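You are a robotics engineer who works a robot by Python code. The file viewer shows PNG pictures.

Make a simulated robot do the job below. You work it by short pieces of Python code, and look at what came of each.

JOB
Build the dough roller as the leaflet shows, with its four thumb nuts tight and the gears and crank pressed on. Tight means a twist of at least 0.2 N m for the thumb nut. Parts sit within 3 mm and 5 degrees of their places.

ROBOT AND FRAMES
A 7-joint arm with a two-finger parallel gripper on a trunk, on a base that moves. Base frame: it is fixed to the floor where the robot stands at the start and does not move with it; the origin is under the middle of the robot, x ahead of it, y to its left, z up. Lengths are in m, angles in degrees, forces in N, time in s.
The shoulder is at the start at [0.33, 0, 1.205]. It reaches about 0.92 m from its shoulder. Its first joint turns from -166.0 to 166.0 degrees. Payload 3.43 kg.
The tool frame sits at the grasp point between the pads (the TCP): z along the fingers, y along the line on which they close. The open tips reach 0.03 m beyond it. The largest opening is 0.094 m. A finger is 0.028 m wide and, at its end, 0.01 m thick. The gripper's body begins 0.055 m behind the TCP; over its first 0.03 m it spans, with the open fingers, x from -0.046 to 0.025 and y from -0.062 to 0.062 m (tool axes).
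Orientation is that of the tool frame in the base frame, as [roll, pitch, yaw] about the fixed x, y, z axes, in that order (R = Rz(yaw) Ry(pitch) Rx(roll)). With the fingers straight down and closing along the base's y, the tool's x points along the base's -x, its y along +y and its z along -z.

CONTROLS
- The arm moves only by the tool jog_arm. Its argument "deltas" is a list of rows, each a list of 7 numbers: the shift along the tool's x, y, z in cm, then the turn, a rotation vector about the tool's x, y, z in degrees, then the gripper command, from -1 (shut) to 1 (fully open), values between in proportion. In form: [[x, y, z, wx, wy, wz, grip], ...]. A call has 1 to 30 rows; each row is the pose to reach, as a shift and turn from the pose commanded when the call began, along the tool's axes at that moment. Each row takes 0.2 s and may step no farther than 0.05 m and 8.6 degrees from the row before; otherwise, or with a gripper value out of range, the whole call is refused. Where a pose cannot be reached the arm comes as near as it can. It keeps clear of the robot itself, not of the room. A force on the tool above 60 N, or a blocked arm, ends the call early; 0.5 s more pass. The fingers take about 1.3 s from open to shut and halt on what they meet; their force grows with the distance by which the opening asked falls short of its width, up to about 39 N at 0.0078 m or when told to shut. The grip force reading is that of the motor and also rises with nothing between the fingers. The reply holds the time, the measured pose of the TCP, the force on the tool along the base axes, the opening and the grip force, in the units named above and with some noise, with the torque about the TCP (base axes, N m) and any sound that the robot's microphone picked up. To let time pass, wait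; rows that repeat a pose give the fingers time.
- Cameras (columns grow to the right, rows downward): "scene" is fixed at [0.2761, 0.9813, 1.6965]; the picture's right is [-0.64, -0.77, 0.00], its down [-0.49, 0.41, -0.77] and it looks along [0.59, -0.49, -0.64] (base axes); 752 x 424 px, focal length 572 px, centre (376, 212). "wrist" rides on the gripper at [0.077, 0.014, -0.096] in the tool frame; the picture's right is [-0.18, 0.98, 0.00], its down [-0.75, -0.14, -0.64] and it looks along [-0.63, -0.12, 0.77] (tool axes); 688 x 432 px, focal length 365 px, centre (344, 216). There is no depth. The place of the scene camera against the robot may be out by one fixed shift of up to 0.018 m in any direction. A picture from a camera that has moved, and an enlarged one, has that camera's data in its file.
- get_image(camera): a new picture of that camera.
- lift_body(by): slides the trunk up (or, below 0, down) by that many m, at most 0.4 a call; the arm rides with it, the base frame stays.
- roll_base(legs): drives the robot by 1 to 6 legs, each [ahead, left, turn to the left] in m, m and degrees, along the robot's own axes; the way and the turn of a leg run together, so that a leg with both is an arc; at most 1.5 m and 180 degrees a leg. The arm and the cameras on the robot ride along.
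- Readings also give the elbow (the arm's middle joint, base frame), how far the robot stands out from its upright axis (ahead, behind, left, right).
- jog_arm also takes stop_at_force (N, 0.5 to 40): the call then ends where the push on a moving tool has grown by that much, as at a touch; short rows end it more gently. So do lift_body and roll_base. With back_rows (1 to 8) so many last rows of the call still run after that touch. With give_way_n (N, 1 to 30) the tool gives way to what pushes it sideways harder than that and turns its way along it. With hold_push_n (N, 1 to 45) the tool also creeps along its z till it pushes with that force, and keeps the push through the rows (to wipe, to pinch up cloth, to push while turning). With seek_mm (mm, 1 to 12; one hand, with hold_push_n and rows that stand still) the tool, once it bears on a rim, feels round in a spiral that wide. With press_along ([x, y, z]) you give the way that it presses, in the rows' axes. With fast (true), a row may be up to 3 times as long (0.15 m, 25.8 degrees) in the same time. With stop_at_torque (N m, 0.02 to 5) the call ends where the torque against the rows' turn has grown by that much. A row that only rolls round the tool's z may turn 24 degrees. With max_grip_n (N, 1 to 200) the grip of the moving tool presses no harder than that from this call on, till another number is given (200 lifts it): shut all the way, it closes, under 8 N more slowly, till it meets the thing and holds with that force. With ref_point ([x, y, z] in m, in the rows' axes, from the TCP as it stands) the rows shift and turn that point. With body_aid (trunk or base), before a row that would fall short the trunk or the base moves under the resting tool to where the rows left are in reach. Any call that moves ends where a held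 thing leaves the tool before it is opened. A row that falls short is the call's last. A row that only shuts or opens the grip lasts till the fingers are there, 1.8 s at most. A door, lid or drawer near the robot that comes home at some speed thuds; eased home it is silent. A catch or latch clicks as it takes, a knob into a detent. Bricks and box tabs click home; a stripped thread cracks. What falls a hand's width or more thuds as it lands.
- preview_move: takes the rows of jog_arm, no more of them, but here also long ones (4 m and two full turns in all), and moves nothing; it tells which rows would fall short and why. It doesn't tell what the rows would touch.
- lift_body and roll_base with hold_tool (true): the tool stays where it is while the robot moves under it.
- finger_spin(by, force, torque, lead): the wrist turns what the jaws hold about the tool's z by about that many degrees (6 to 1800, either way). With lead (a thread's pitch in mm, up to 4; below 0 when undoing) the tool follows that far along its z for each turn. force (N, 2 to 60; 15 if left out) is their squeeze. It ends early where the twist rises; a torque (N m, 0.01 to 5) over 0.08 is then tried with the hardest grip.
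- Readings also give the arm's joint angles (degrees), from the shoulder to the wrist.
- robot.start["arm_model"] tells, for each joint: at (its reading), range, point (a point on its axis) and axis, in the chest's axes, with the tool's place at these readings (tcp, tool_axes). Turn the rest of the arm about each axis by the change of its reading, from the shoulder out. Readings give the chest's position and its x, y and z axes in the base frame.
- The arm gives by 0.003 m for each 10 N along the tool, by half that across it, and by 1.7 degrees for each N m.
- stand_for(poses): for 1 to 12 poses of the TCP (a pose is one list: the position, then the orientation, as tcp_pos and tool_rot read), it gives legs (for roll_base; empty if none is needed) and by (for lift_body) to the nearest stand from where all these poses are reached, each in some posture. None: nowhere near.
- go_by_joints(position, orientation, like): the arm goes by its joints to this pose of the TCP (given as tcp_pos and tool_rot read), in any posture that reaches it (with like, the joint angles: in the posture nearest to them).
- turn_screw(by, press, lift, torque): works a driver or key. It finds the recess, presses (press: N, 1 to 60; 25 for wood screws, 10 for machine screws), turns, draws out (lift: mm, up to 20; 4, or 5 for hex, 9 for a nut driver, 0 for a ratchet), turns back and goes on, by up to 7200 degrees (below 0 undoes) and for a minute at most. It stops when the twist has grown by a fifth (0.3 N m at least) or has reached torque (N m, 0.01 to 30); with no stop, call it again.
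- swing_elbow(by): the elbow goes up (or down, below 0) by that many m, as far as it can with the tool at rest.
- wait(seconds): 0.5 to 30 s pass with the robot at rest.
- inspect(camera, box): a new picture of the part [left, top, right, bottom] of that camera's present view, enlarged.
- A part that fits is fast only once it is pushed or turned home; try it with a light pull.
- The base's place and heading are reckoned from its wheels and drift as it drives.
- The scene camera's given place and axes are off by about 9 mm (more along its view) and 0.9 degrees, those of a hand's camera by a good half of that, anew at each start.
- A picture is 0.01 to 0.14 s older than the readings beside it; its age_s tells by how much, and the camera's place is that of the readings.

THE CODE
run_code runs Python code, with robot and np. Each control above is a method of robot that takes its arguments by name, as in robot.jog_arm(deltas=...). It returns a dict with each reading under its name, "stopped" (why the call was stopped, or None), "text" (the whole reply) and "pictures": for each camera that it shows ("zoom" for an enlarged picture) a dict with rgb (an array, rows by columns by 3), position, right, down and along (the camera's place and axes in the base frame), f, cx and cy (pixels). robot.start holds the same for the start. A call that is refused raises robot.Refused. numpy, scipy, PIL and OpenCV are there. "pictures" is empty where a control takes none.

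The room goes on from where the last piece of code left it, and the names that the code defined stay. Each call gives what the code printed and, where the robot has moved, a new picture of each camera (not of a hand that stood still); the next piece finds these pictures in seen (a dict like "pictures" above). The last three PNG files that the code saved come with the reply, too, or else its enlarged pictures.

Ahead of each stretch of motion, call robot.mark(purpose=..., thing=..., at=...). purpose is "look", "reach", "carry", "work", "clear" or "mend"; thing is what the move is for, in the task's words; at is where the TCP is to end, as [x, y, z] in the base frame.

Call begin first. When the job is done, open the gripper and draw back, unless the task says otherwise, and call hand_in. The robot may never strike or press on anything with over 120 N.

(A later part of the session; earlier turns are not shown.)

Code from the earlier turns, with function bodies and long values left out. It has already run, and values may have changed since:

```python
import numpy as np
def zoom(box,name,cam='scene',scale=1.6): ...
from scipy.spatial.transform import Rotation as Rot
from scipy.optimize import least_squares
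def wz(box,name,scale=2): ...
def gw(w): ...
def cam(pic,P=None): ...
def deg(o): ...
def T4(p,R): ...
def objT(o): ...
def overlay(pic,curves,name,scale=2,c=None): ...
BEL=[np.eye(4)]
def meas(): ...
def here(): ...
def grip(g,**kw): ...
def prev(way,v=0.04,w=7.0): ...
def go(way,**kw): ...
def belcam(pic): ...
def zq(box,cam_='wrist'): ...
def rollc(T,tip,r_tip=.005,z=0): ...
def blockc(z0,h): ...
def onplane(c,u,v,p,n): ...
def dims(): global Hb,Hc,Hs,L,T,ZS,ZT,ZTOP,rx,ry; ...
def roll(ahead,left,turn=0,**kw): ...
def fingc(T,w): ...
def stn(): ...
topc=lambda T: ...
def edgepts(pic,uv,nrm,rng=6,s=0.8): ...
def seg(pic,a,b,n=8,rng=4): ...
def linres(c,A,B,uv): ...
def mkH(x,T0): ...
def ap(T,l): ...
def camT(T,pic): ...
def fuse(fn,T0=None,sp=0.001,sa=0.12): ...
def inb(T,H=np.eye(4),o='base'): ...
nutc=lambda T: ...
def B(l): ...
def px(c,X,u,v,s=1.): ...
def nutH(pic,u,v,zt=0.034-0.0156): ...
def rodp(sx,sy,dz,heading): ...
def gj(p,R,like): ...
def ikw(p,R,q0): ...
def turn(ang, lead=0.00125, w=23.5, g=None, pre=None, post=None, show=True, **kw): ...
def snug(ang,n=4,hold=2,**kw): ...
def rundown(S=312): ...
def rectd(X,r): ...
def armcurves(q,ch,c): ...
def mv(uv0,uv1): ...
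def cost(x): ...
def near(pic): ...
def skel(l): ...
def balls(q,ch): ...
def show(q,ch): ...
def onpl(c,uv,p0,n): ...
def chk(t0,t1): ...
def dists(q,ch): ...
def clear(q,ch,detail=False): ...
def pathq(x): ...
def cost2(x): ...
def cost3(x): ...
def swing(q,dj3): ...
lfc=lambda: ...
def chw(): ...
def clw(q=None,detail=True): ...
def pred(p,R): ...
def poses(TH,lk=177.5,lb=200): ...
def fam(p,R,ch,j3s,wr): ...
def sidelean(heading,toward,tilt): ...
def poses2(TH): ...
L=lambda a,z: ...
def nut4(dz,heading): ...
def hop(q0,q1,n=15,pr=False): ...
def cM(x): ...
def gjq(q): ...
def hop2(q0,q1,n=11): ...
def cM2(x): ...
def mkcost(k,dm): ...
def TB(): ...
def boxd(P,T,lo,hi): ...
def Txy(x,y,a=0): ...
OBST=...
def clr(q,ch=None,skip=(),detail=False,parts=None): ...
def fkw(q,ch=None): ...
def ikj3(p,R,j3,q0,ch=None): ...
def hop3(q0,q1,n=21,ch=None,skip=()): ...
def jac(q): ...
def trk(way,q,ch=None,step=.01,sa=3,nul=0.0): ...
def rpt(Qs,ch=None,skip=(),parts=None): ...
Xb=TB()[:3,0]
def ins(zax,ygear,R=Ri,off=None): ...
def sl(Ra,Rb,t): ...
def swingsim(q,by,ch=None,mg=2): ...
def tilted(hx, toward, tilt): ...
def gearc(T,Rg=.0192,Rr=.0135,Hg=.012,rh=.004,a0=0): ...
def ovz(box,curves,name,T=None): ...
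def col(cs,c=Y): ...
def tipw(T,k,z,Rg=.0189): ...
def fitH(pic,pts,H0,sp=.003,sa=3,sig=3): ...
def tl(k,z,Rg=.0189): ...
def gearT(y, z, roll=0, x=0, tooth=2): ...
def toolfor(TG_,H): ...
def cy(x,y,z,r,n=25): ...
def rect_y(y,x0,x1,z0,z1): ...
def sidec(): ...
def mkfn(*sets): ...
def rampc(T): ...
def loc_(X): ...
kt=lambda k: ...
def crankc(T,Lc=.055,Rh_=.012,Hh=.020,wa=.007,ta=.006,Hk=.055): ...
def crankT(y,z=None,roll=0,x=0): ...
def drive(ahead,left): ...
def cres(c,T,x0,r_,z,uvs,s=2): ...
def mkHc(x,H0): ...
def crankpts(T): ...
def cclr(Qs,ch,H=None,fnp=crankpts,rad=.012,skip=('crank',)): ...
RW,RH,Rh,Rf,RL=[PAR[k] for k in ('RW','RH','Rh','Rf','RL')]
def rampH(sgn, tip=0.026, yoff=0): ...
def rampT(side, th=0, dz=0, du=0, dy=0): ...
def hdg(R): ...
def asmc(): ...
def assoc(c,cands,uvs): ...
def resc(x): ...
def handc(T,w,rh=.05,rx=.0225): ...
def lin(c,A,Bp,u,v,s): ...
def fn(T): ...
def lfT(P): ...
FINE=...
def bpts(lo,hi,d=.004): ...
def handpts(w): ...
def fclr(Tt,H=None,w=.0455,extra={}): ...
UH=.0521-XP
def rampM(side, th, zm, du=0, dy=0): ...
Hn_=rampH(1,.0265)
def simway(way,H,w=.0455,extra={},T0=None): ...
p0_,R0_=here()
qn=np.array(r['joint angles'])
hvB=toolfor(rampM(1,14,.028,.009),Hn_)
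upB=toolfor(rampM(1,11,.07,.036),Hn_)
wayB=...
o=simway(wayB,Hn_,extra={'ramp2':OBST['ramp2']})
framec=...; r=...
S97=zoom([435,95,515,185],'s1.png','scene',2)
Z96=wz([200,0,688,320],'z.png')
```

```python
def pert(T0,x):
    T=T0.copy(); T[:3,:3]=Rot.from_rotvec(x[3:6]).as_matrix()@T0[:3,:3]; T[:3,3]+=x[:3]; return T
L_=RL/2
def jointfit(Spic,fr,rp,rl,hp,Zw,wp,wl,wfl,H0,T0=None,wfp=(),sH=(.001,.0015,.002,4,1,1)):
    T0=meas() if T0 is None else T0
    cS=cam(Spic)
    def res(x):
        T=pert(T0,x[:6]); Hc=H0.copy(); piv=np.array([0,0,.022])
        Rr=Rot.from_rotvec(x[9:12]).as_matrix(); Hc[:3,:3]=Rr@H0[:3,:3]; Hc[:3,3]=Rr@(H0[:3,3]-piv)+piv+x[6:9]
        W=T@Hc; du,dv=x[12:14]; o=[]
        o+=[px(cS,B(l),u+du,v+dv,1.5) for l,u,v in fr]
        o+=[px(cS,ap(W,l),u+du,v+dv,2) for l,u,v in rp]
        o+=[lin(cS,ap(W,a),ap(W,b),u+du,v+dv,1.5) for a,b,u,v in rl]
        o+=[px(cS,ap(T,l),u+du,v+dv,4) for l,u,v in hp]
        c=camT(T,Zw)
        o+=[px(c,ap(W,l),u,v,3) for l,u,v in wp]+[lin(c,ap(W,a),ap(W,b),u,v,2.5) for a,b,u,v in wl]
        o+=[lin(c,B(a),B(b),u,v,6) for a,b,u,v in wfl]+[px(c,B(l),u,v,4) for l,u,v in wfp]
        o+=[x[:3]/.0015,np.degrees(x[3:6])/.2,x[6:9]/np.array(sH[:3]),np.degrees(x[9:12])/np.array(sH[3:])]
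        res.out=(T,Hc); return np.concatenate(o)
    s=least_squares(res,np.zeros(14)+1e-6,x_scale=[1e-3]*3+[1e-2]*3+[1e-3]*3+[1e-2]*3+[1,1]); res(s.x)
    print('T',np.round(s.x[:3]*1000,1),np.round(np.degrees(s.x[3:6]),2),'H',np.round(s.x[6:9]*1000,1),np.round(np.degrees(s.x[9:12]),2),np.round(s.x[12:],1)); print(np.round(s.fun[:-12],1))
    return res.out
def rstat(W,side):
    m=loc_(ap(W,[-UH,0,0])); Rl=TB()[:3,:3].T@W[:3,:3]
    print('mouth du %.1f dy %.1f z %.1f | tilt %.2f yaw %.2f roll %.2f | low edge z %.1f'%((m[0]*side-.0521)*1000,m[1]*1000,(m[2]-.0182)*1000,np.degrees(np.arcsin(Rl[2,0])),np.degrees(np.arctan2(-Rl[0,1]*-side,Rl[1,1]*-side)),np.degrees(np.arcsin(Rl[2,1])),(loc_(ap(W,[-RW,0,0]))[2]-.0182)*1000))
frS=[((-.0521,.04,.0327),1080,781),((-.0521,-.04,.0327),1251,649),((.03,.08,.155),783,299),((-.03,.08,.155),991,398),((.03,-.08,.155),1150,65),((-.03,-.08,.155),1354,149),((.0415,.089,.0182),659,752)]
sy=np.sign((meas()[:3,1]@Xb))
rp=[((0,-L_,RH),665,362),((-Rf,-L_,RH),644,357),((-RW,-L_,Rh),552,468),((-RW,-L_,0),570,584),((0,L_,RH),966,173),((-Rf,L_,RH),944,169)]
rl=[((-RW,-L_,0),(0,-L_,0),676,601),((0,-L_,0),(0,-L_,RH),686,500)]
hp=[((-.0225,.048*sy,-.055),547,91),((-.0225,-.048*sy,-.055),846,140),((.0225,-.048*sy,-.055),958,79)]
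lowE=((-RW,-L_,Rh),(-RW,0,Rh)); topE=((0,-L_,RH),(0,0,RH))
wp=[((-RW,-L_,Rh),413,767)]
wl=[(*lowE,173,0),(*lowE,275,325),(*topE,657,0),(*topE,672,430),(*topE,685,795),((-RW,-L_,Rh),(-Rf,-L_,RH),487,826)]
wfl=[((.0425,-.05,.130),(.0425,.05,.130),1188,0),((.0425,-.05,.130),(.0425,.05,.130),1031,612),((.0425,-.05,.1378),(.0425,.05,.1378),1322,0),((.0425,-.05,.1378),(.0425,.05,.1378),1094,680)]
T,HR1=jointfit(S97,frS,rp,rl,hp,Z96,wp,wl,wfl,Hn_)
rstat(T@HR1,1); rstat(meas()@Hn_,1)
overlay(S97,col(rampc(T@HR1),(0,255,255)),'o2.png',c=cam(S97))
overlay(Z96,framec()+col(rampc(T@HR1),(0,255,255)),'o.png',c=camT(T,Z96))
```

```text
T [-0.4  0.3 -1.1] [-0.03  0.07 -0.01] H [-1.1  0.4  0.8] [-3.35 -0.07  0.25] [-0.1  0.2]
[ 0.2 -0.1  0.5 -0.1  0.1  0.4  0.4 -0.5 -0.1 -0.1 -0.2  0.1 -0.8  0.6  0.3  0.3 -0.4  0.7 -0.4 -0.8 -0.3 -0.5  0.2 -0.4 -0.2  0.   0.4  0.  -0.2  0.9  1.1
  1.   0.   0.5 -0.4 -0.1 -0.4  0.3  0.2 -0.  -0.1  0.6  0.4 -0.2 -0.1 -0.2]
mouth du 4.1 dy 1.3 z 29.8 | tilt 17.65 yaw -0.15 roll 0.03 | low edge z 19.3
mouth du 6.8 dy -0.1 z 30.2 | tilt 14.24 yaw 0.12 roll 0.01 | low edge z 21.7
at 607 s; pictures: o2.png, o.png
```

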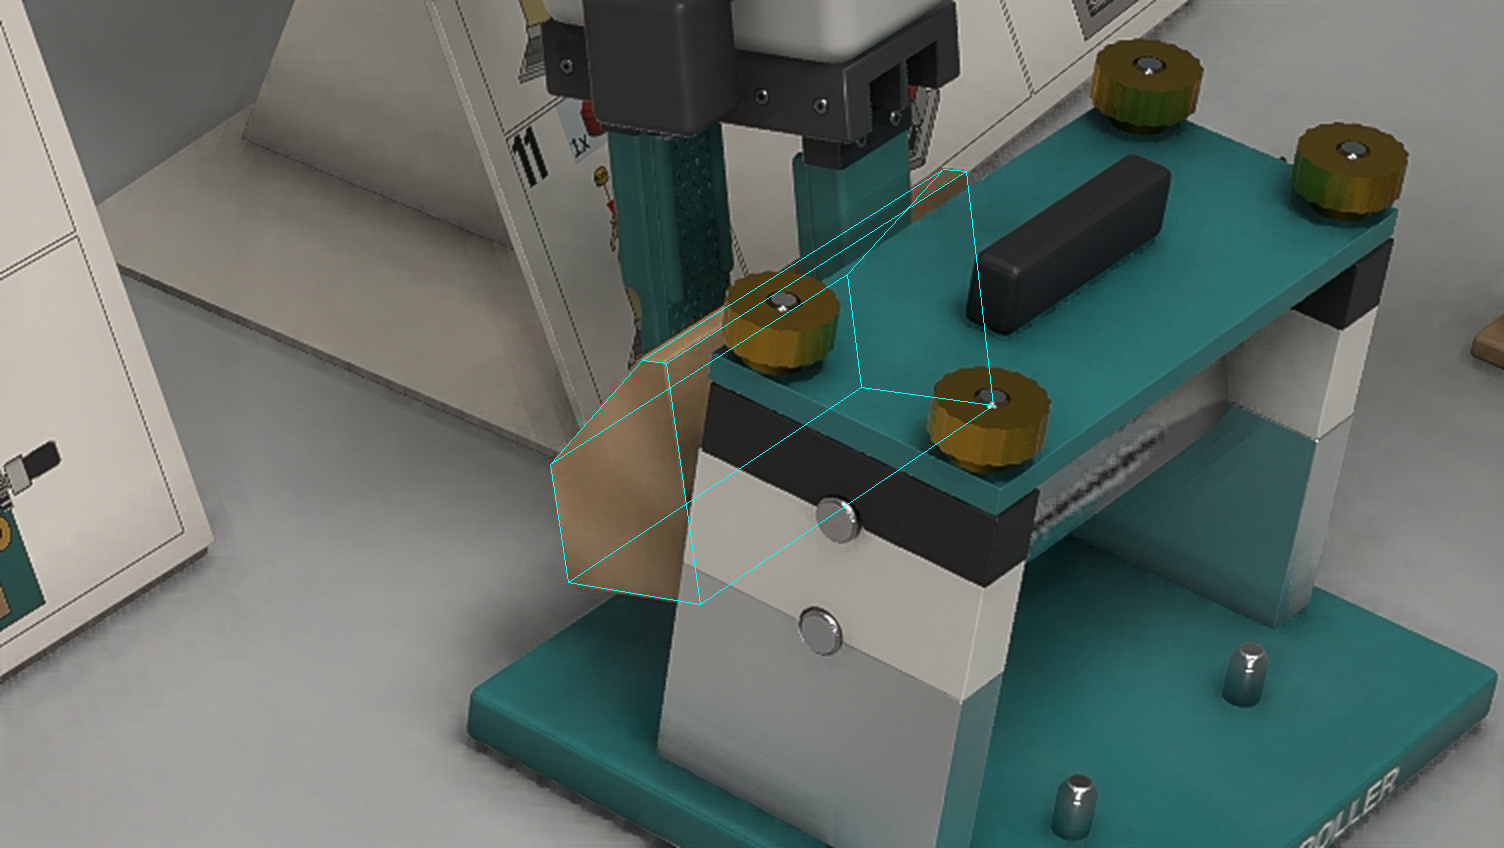

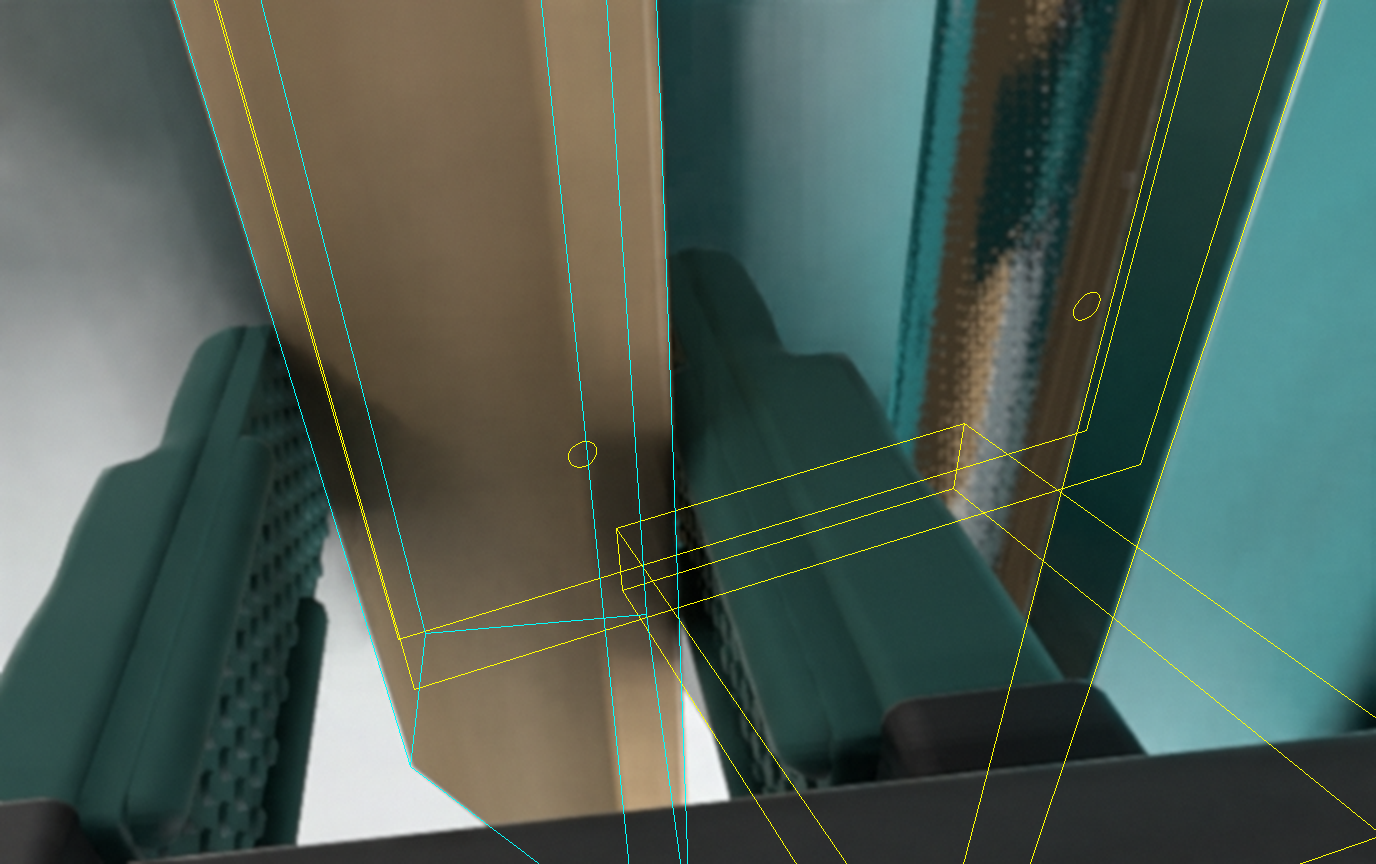

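```python
BEL[0]=T
for th in (13,14,15,16):
    zl=(RW-UH)*np.sin(np.radians(th))
    o=[]
    for zm in (.018,.0145,zl):
        Tt=rampM(1,th,zm)@np.linalg.inv(HR1); o.append(fclr(Tt,None,.0441)[0])
    print(th,round(zl,4),o,'open 49/51',fclr(Tt,None,.049),fclr(Tt,None,.051))
```

```text
13 0.0078 [(1.6, 'top'), (1.5, 'top'), (1.7, 'top')] open 49/51 [(0.0, 'top')] [(0.0, 'top')]
14 0.0084 [(3.3, 'top'), (3.2, 'top'), (3.4, 'top')] open 49/51 [(1.0, 'top')] [(0.2, 'top')]
15 0.0089 [(5.1, 'top'), (5.0, 'top'), (5.0, 'top')] open 49/51 [(2.6, 'top')] [(1.7, 'top')]
16 0.0095 [(6.9, 'top'), (6.8, 'top'), (6.2, 'top')] open 49/51 [(4.4, 'top')] [(3.5, 'top')]
at 607 s; pictures: none, as the robot has not moved
```

```python
r=go([toolfor(rampM(1,15,.0190,0),HR1)],v=.005,w=1.5,hold=2,stop_at_force=5)
S98=zoom([435,95,515,185],'s1.png','scene',2)
Z98=wz([200,0,688,320],'z.png')
overlay(S98,col(rampc(BEL[0]@HR1),(0,255,255)),'o2.png',c=cam(S98))
overlay(Z98,framec()+col(rampc(BEL[0]@HR1),(0,255,255)),'o.png',c=belcam(Z98))
rstat(meas()@HR1,1)
```

```text
t 608.4 p [1.0233, 0.0385, 0.9513] rot [168.3, -0.1, -82.0] F [-0.3, -0.5, -1.8] T [0.0, -0.01, 0.01] w 0.0441 gf 22.1 q [20.6, 72.1, -104.2, 73.0, 85.0, -79.7, -43.4] elb [0.8141, -0.1552, 1.273]
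['mean force: [0.15, -0.45, -2.07]', "joints allow a turn about the tool's z of: [220.0, -120.0]"]
  cam-tool [1.0249 0.0396 0.9527] [168.48   0.05 -82.03] err mm [1.  1.7 1.8] deg [ 0.13 -0.16 -0.03]
mouth du 0.4 dy 1.2 z 20.1 | tilt 14.91 yaw -0.02 roll -0.03 | low edge z 11.2
at 608 s; pictures: scene, wrist, z.png, o2.png, o.png
```

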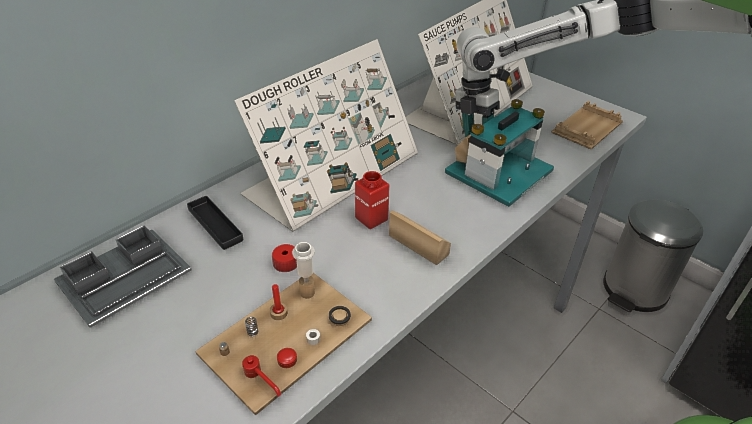

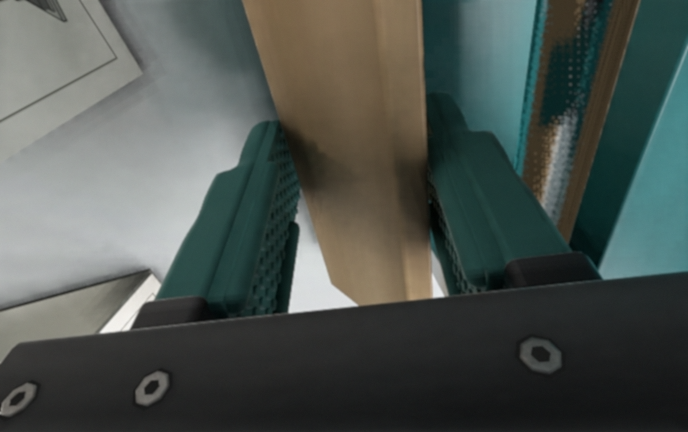

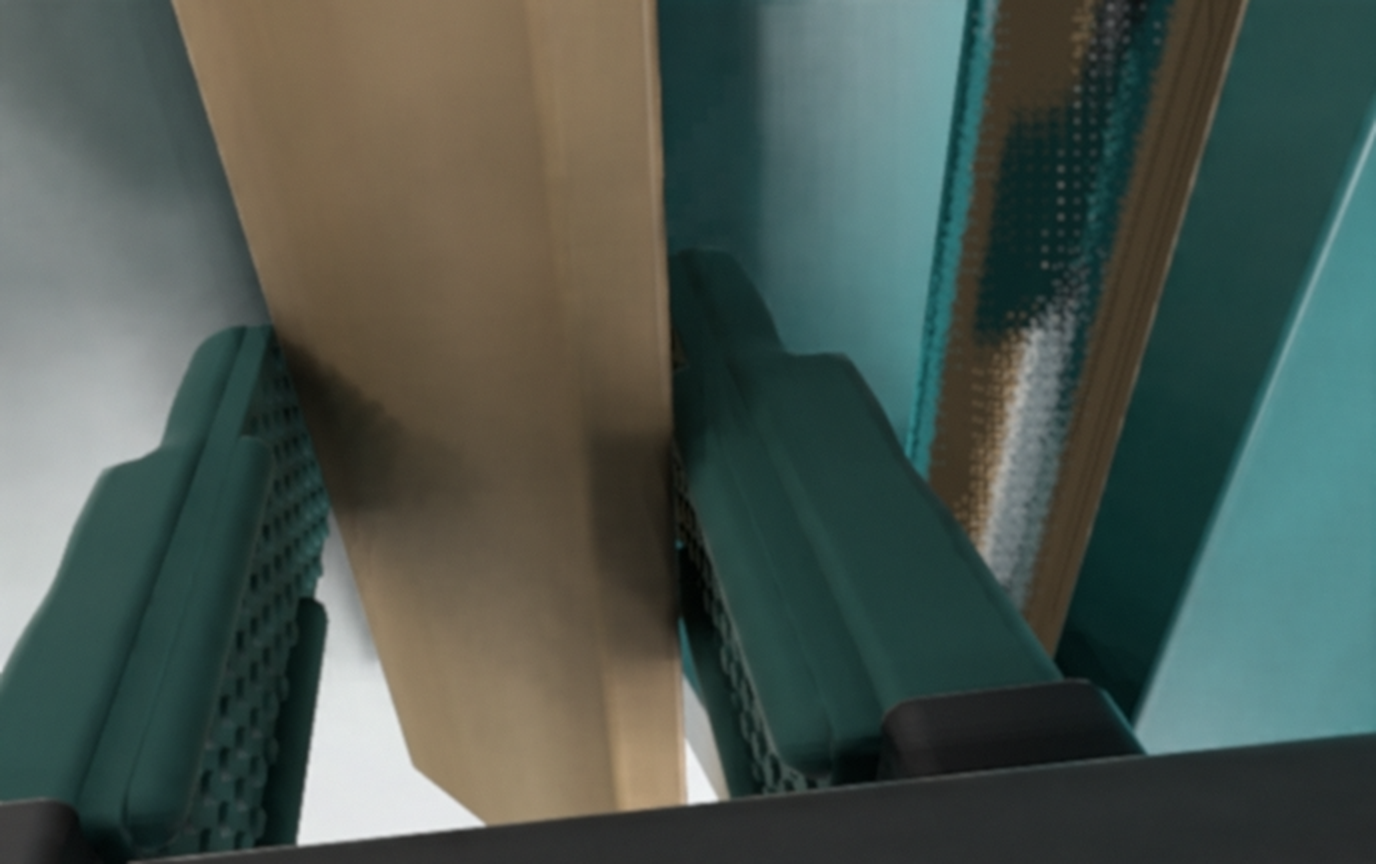

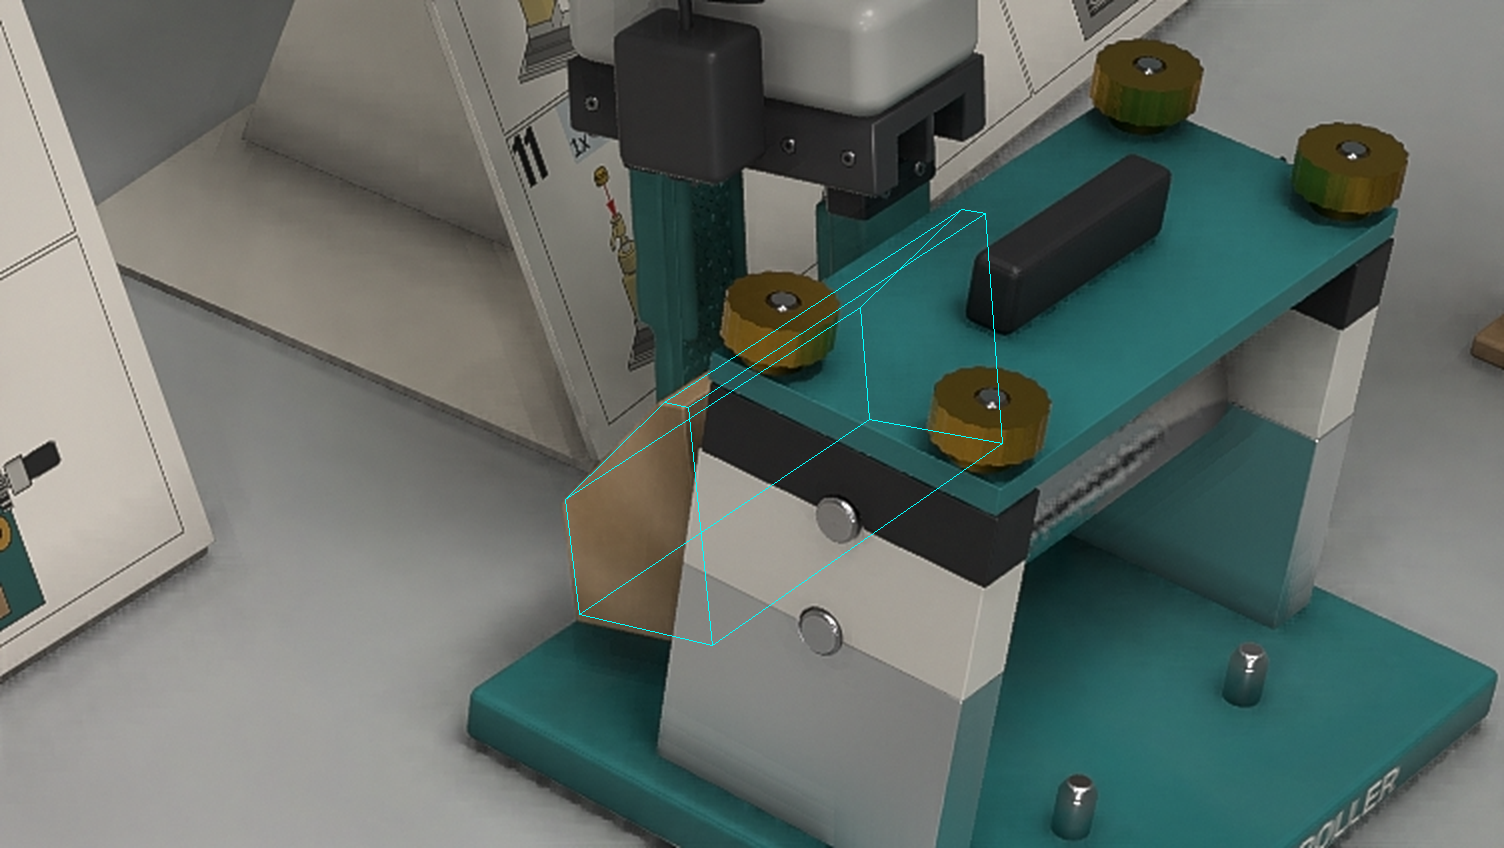

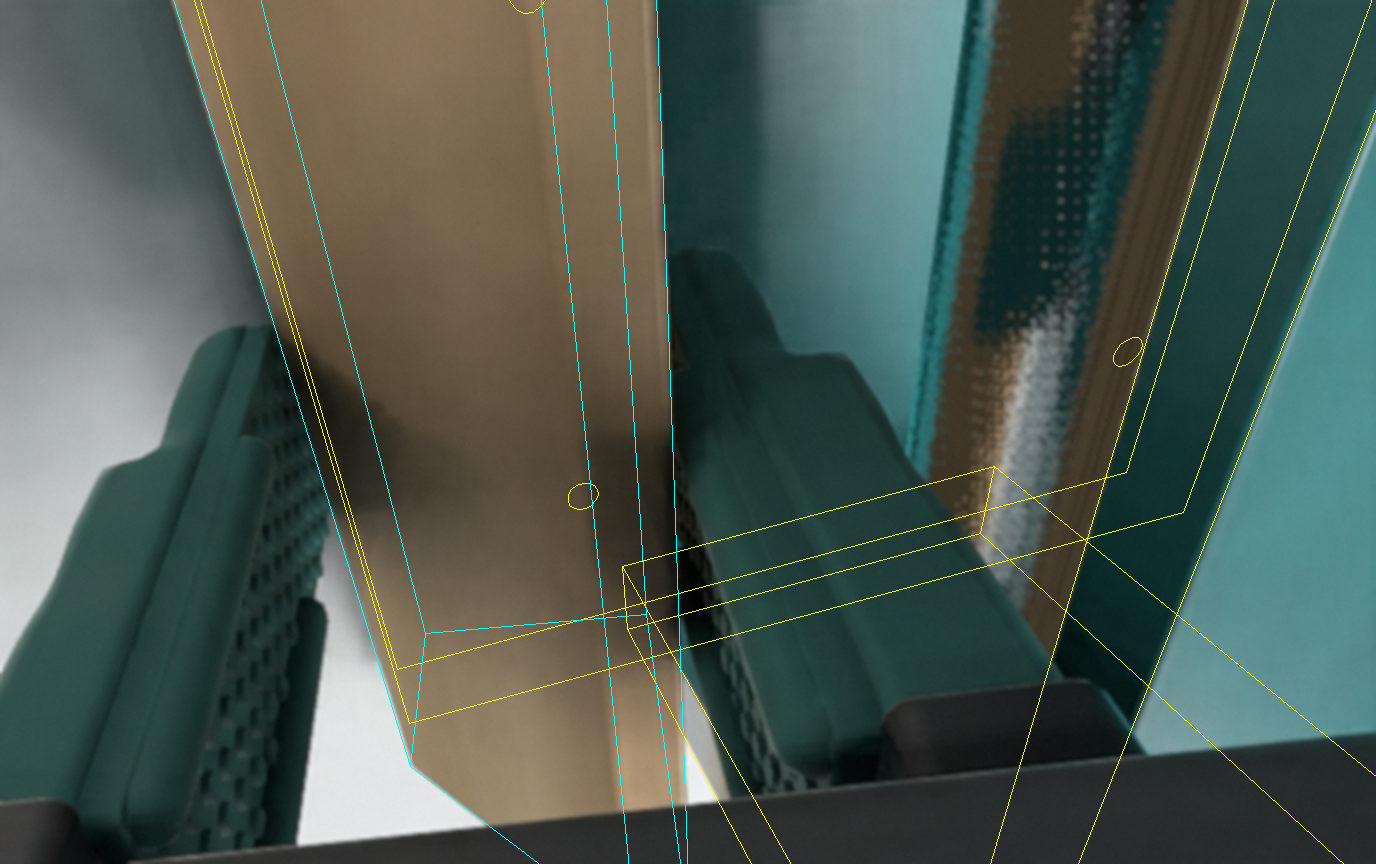

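```python
rp=[((0,-L_,RH),686,409),((-Rf,-L_,RH),664,403),((-RW,-L_,Rh),565,503),((-RW,-L_,0),577,619)]
rl=[((-RW,-L_,0),(0,-L_,0),670,637)]
hp=[((-.0225,.048*sy,-.055),571,128),((-.0225,-.048*sy,-.055),873,194),((.0225,-.048*sy,-.055),984,131)]
wfl=[((.0425,-.05,.130),(.0425,.05,.130),1246,0),((.0425,-.05,.130),(.0425,.05,.130),1058,655),((.0425,-.05,.1378),(.0425,.05,.1378),1374,122),((.0425,-.05,.1378),(.0425,.05,.1378),1136,722)]
T,HR1b=jointfit(S98,frS,rp,rl,hp,Z98,wp,wl,wfl,HR1,sH=(.0004,.0004,.0004,.4,.2,.2))
rstat(T@HR1b,1)
BEL[0]=T
robot.mark(purpose='carry',thing='first ramp',at=toolfor(rampM(1,15,.0085),HR1b)[0].tolist())
r=go([toolfor(rampM(1,15,.0170,-.0002),HR1b),toolfor(rampM(1,15,.0075,-.0004),HR1b)],v=.0018,w=1.5,blend=.0005,hold=2,stop_at_force=5)
print(r['stopped']); rstat(meas()@HR1b,1); rstat(BEL[0]@HR1b,1)
print('F in base',np.array(r['contact_force'])@TB()[:3,:3],np.array(r['torque'])@TB()[:3,:3])
S99=zoom([435,95,515,185],'s1.png','scene',2)
overlay(S99,col(rampc(rampT(1,15)),(0,255,255)),'o2.png',c=cam(S99))
```

```text
T [-0.2 -0.4 -1.1] [-0.05  0.05  0.01] H [-0.1  0.  -0. ] [-0.01  0.01 -0.01] [-0.2  0.3]
[ 0.2 -0.1  0.5 -0.1  0.1  0.4  0.5 -0.5 -0.1 -0.2 -0.2  0.  -0.8  0.5 -0.  -0.2 -0.5  0.2 -0.3 -0.6  0.1 -0.7 -0.1 -0.2  0.6  1.   0.8 -0.   0.4 -0.4 -0.1
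 -0.3  0.2  0.2 -0.1 -0.2  0.5  0.5 -0.6 -0.2 -0.1]
mouth du 0.1 dy 0.9 z 19.0 | tilt 14.98 yaw 0.01 roll 0.02 | low edge z 10.1
STOPPED: stopped in row 9: the force on the tool changed by as much as was asked; the commanded pose now lies on the row's line, as far along as the tool got
t 610.8 p [1.0254, 0.038, 0.9412] rot [168.8, -0.2, -82.1] F [2.5, -1.9, -2.4] T [-0.11, -0.18, -0.04] w 0.0441 gf 21.9 q [20.3, 71.1, -104.4, 71.7, 84.0, -78.8, -44.0] elb [0.8107, -0.155, 1.2699]
["joints allow a turn about the tool's z of: [220.0, -120.0]", "stopped in row 9: the force on the tool changed by as much as was asked; the commanded pose now lies on the row's line, as far along as the tool got"]
  cam-tool [1.0258 0.0378 0.9425] [168.82  -0.05 -82.02] err mm [0. 0. 0.] deg [0. 0. 0.]
stopped in row 9: the force on the tool changed by as much as was asked; the commanded pose now lies on the row's line, as far along as the tool got
mouth du 2.1 dy -0.1 z 9.7 | tilt 14.50 yaw -0.05 roll 0.08 | low edge z 1.1
mouth du -0.3 dy -0.0 z 10.0 | tilt 15.00 yaw -0.00 roll 0.00 | low edge z 1.0
F in base [ 2.2483 -2.1921 -2.4   ] [-0.1312 -0.1652 -0.04  ]
at 611 s; pictures: scene, wrist, s1.png, o2.png
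```

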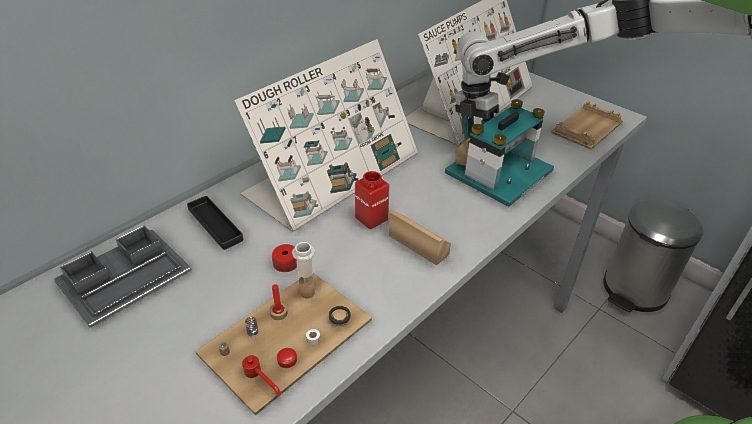

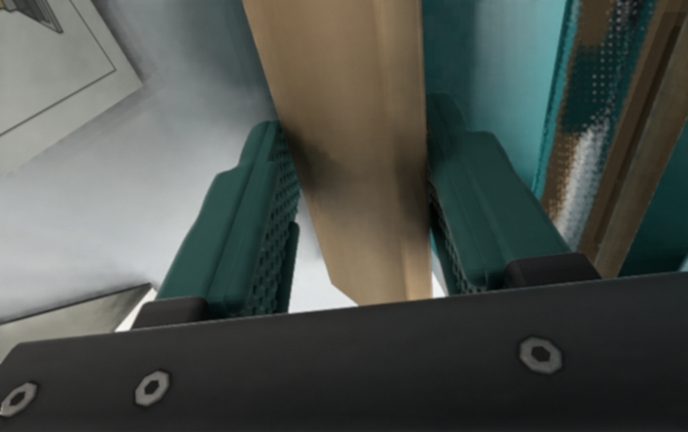

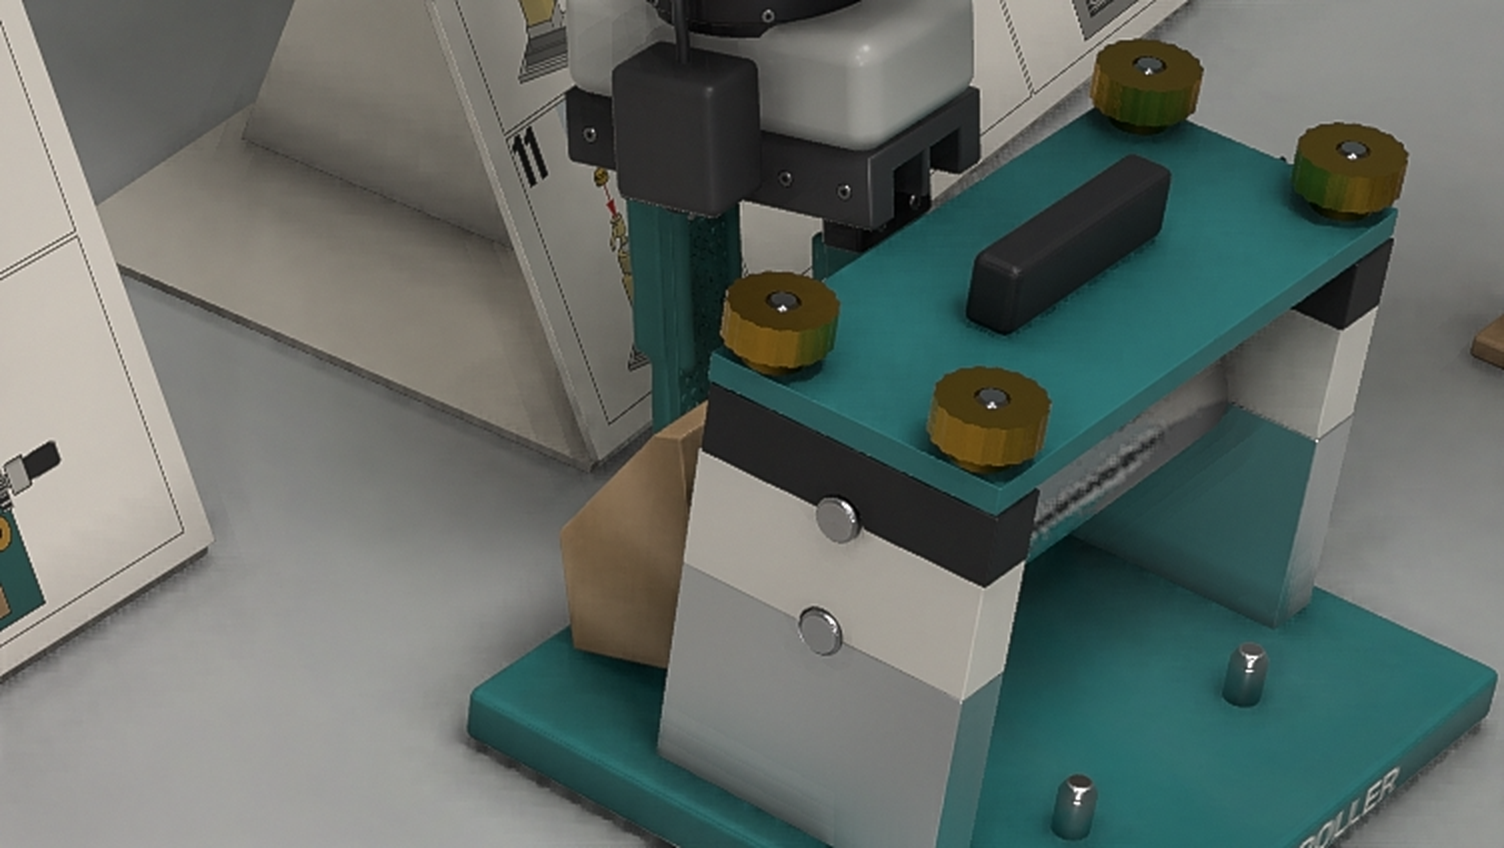

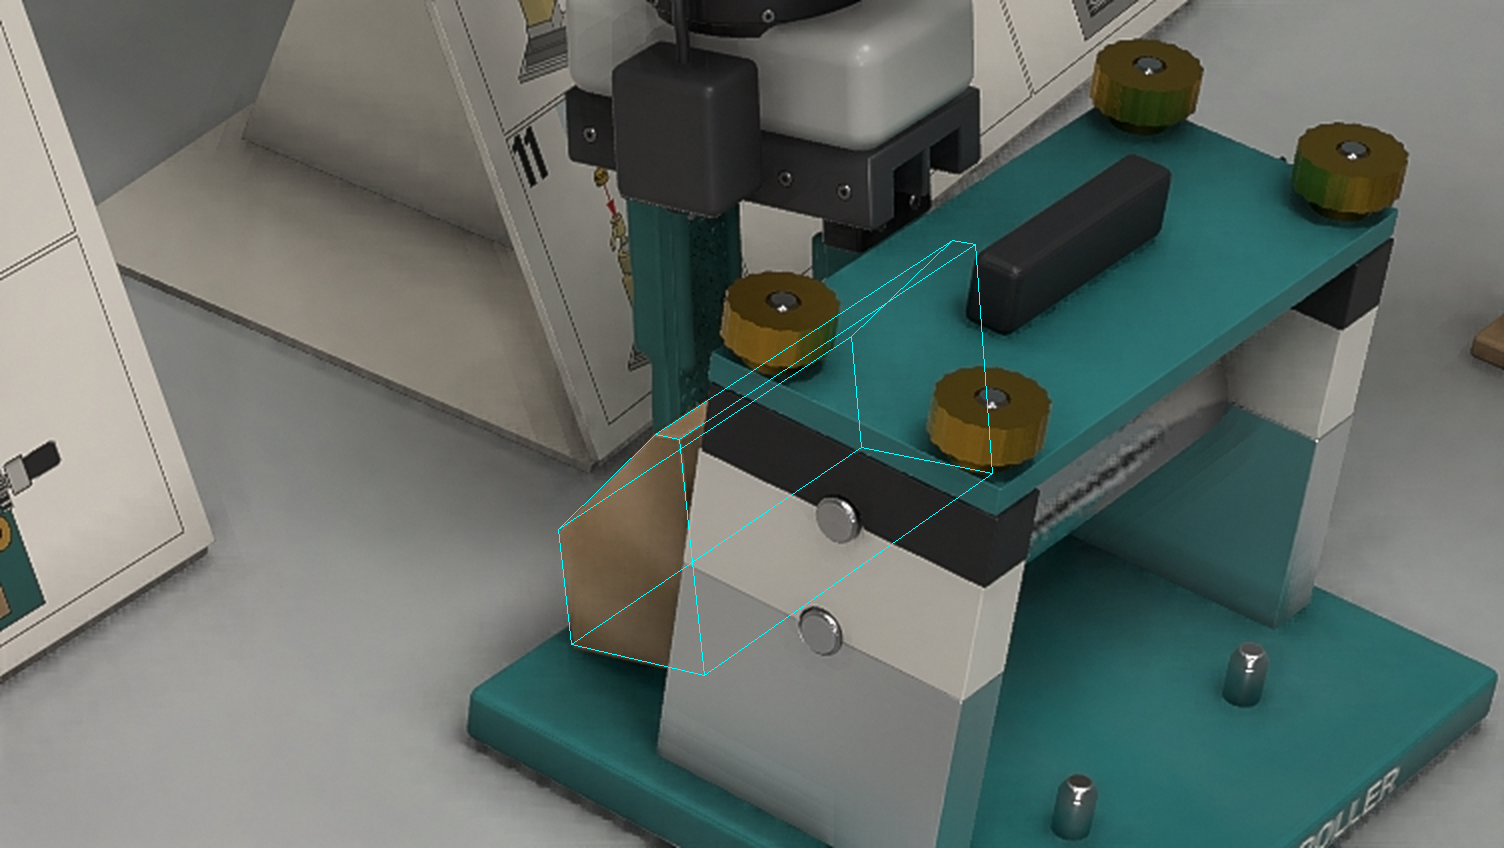

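```python
p0_,R0_=here()
outB=(p0_-R0_[:,2]*.06+Xb*.004,R0_)
robot.mark(purpose='clear',thing='first ramp',at=outB[0].tolist())
r=grip(gw(.0500))
print('F in base',np.array(r['contact_force'])@TB()[:3,:3])
S100=zoom([435,95,515,185],'s0.png','scene',2)
r=go([(p0_-R0_[:,2]*.01+Xb*.001,R0_),outB],v=.010,w=3,stop_at_force=8)
S101=zoom([435,95,515,185],'s1.png','scene',2)
overlay(S101,col(rampc(rampT(1,0)),(0,255,255)),'o2.png',c=cam(S101))
```

```text
t 612.4 p [1.0241, 0.0374, 0.9413] rot [168.3, -0.2, -82.0] F [-0.9, 0.1, 0.3] T [0.01, 0.01, -0.01] w 0.0502 gf 0.5 q [20.2, 71.1, -104.3, 71.8, 84.3, -79.2, -44.0] elb [0.8123, -0.1567, 1.2696]
['mean force: [0.58, -0.19, -0.86]', "joints allow a turn about the tool's z of: [220.0, -120.0]"]
  cam-tool [1.0246 0.0389 0.9423] [168.44  -0.09 -82.03] err mm [1.  1.2 0.5] deg [-0.03 -0.14 -0.01]
F in base [-0.881   0.2096  0.3   ]
t 615.4 p [1.0407, 0.04, 1.0015] rot [168.3, -0.2, -82.0] F [0.6, -0.1, -0.3] T [-0.01, 0.0, -0.01] w 0.0506 gf 0.1 q [20.4, 75.3, -100.0, 73.5, 86.9, -84.6, -43.8] elb [0.8175, -0.1572, 1.2973]
["joints allow a turn about the tool's z of: [220.0, -120.0]"]
  cam-tool [1.0418 0.0416 1.0031] [168.34  -0.1  -81.99] err mm [2.1 1.6 2.5] deg [-0.06 -0.04  0.02]
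at 615 s; pictures: scene, wrist, s0.png, s1.png, o2.png
```

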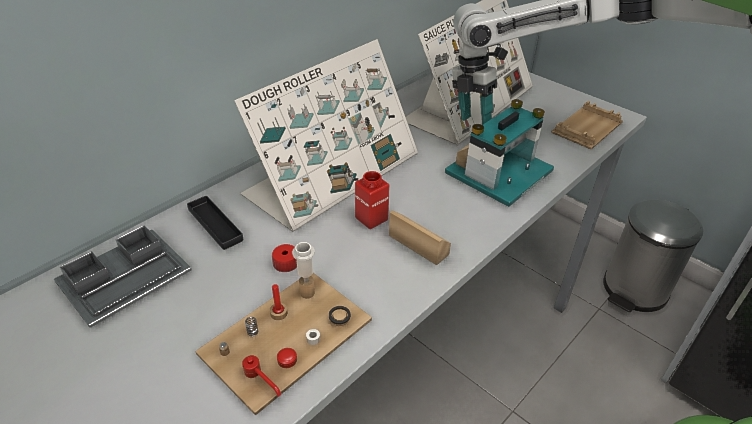

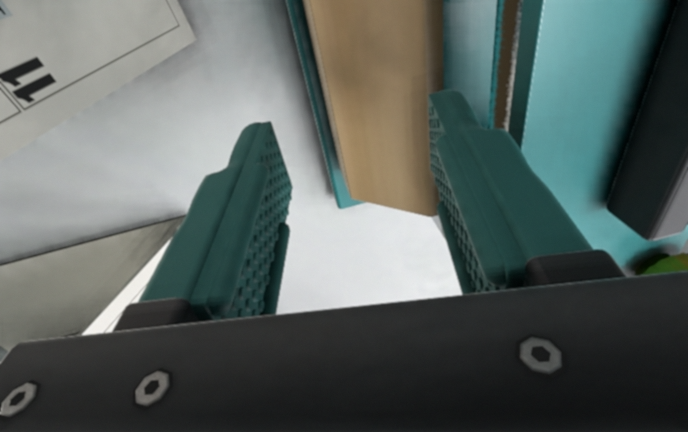

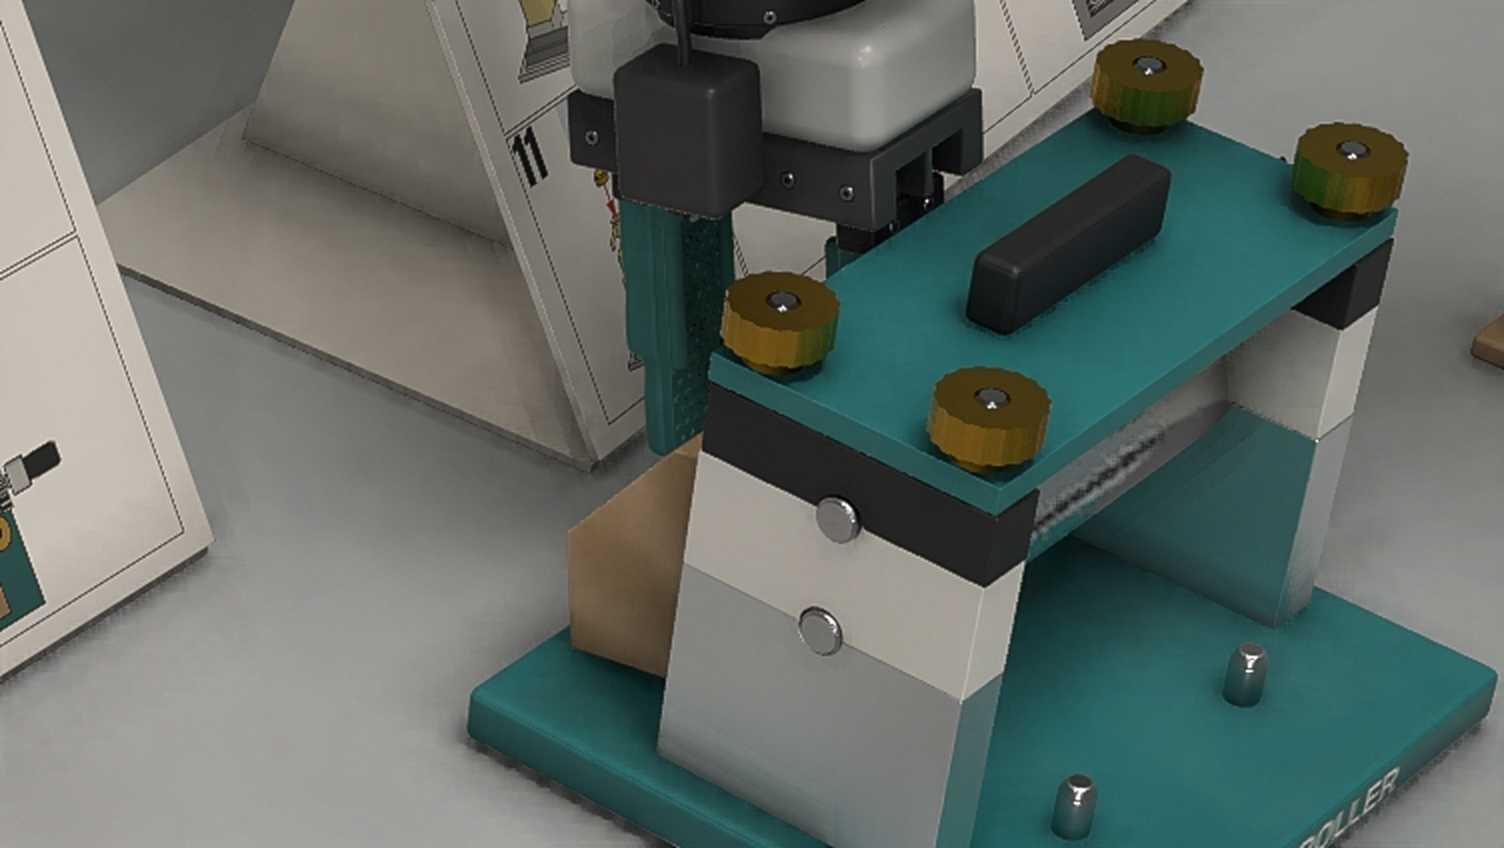

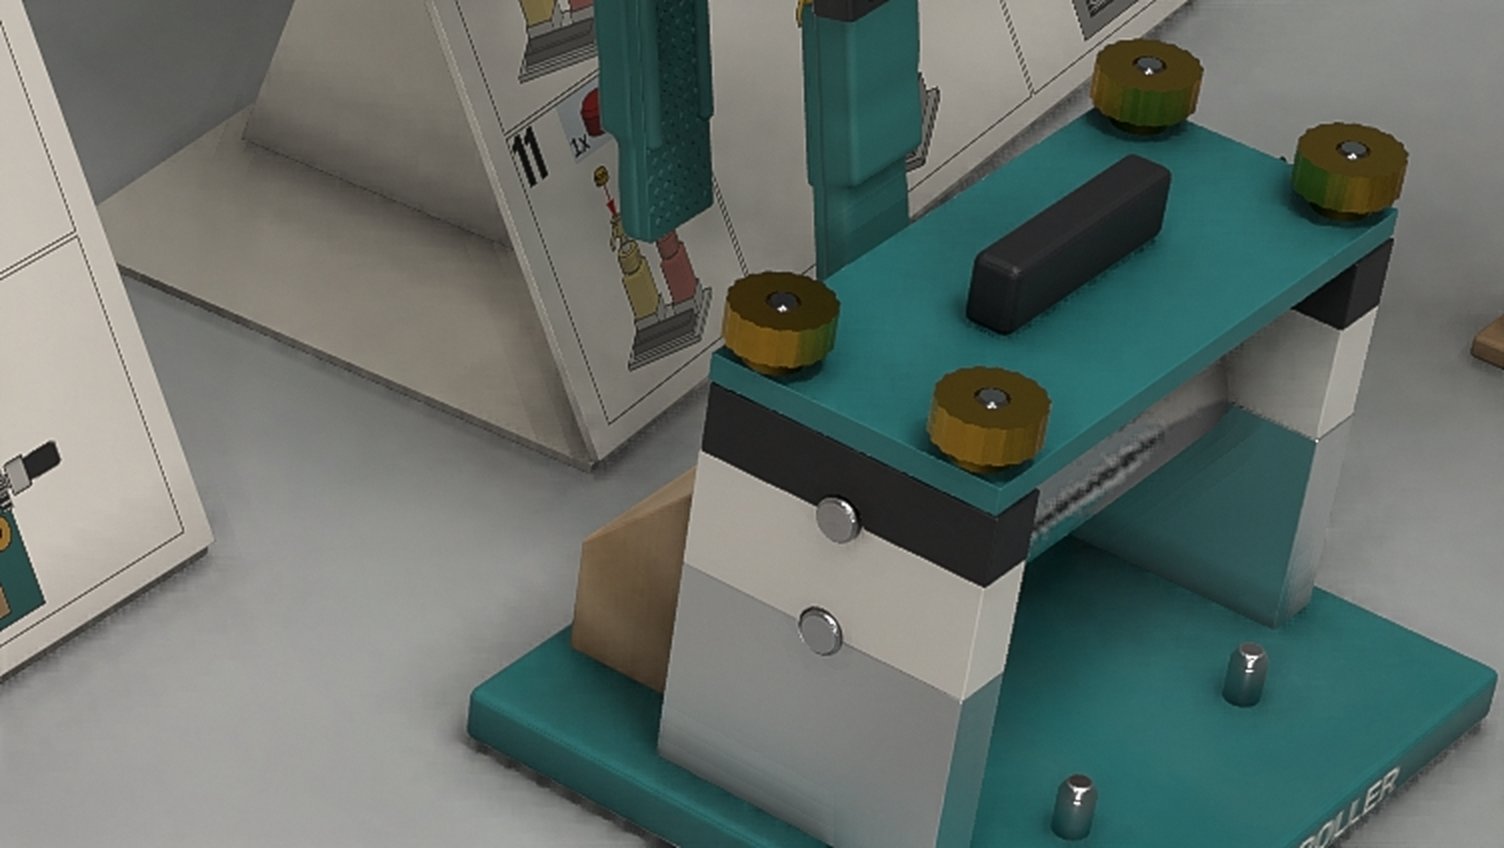

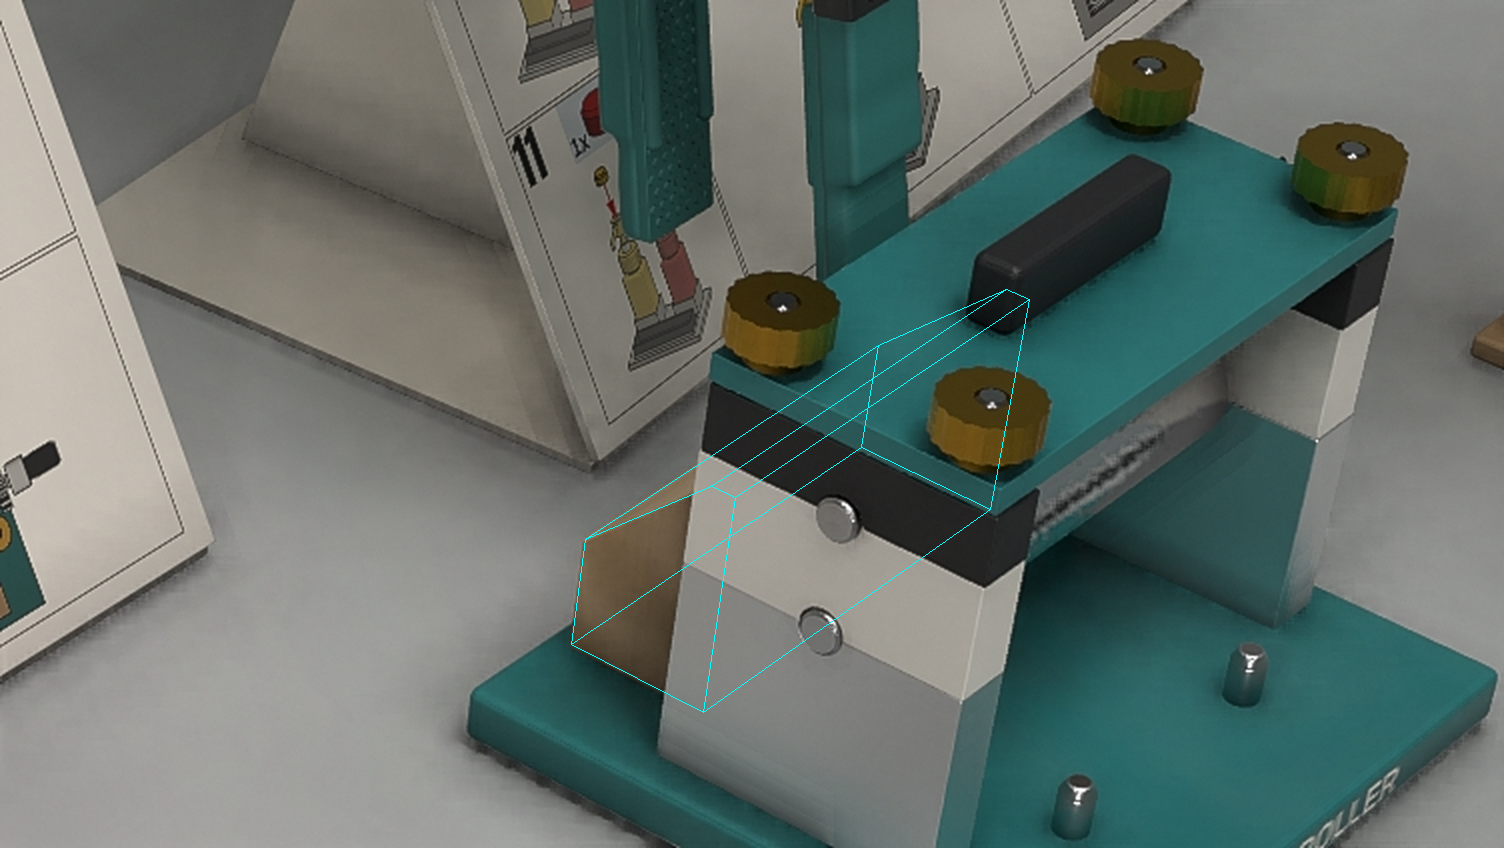

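```python
Z102=wz([250,0,560,260],'z.png')
Tm=meas(); Tm[2,3]-=.001
overlay(Z102,framec()[:4]+col(rampc(rampT(1,0)),(0,255,255)),'o.png',c=camT(Tm,Z102))
qn=np.array(r['joint angles']); p0_,R0_=here()
R2_=objT('ramp2'); H2r=rampH(-1,.0265); pp2_,Rp2_=toolfor(R2_,H2r); print(pp2_,hdg(Rp2_))
OBST.pop('ramp1',None)
hov2=(pp2_+[0,0,.06],Rp2_)
way=[(p0_+Xb*.012+[0,0,.065],R0_),(np.array([1.0,.17,1.075]),sl(R0_,Rp2_,.5)),(pp2_+[.01,-.02,.115],sl(R0_,Rp2_,.97)),hov2]
o=simway(way,None,.06,extra={'ramp2':OBST['ramp2']}); print([x[0] for x in o])
Q=trk(way+[(pp2_,Rp2_)],qn); print(rpt(Q,skip=('ramp2',)))
print(fclr(T4(pp2_,Rp2_),None,.06))
prev(way)
```

```text
[0.8808 0.3511 0.9181] 8
[(8.0, 'top'), (12.1, 'top'), (23.1, 'top'), (35.6, 'top'), (48.5, 'top'), (43.5, 'nut11'), (31.0, 'nut11'), (30.2, 'nut11'), (31.2, 'nut11'), (34.6, 'nut11'), (49.5, 'nut11'), (78.1, 'ketchup'), (71.6, 'ketchup'), (81.8, 'ramp2'), (74.2, 'ramp2'), (63.3, 'ramp2'), (52.4, 'ramp2'), (41.4, 'ramp2'), (30.7, 'ramp2'), (21.3, 'ramp2')]
end [-14, 68, -106, 73, 73, -69, -95] el [0.79 0.04 1.25] margin 26(J6@7/57) arm ('asm', (0.076, 'j7'))@0 hand ('ketchup', (0.033, 'cam'))@56 lf 0.08
[(26.7, 'ketchup')]
[ -11.   73. -104.   81.   75.  -74.  -92.] {'sh': array([ 0.47, -0.07,  1.4 ]), 'el': array([0.81, 0.04, 1.28]), 'f0': array([0.84, 0.14, 1.24]), 'f6': array([0.81, 0.35, 1.18]), 'wr': array([0.88, 0.36, 1.18]), 'tcp': array([0.88, 0.36, 0.98])}
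every row is in reach
at 615 s; pictures: scene, wrist, z.png, o.png
```

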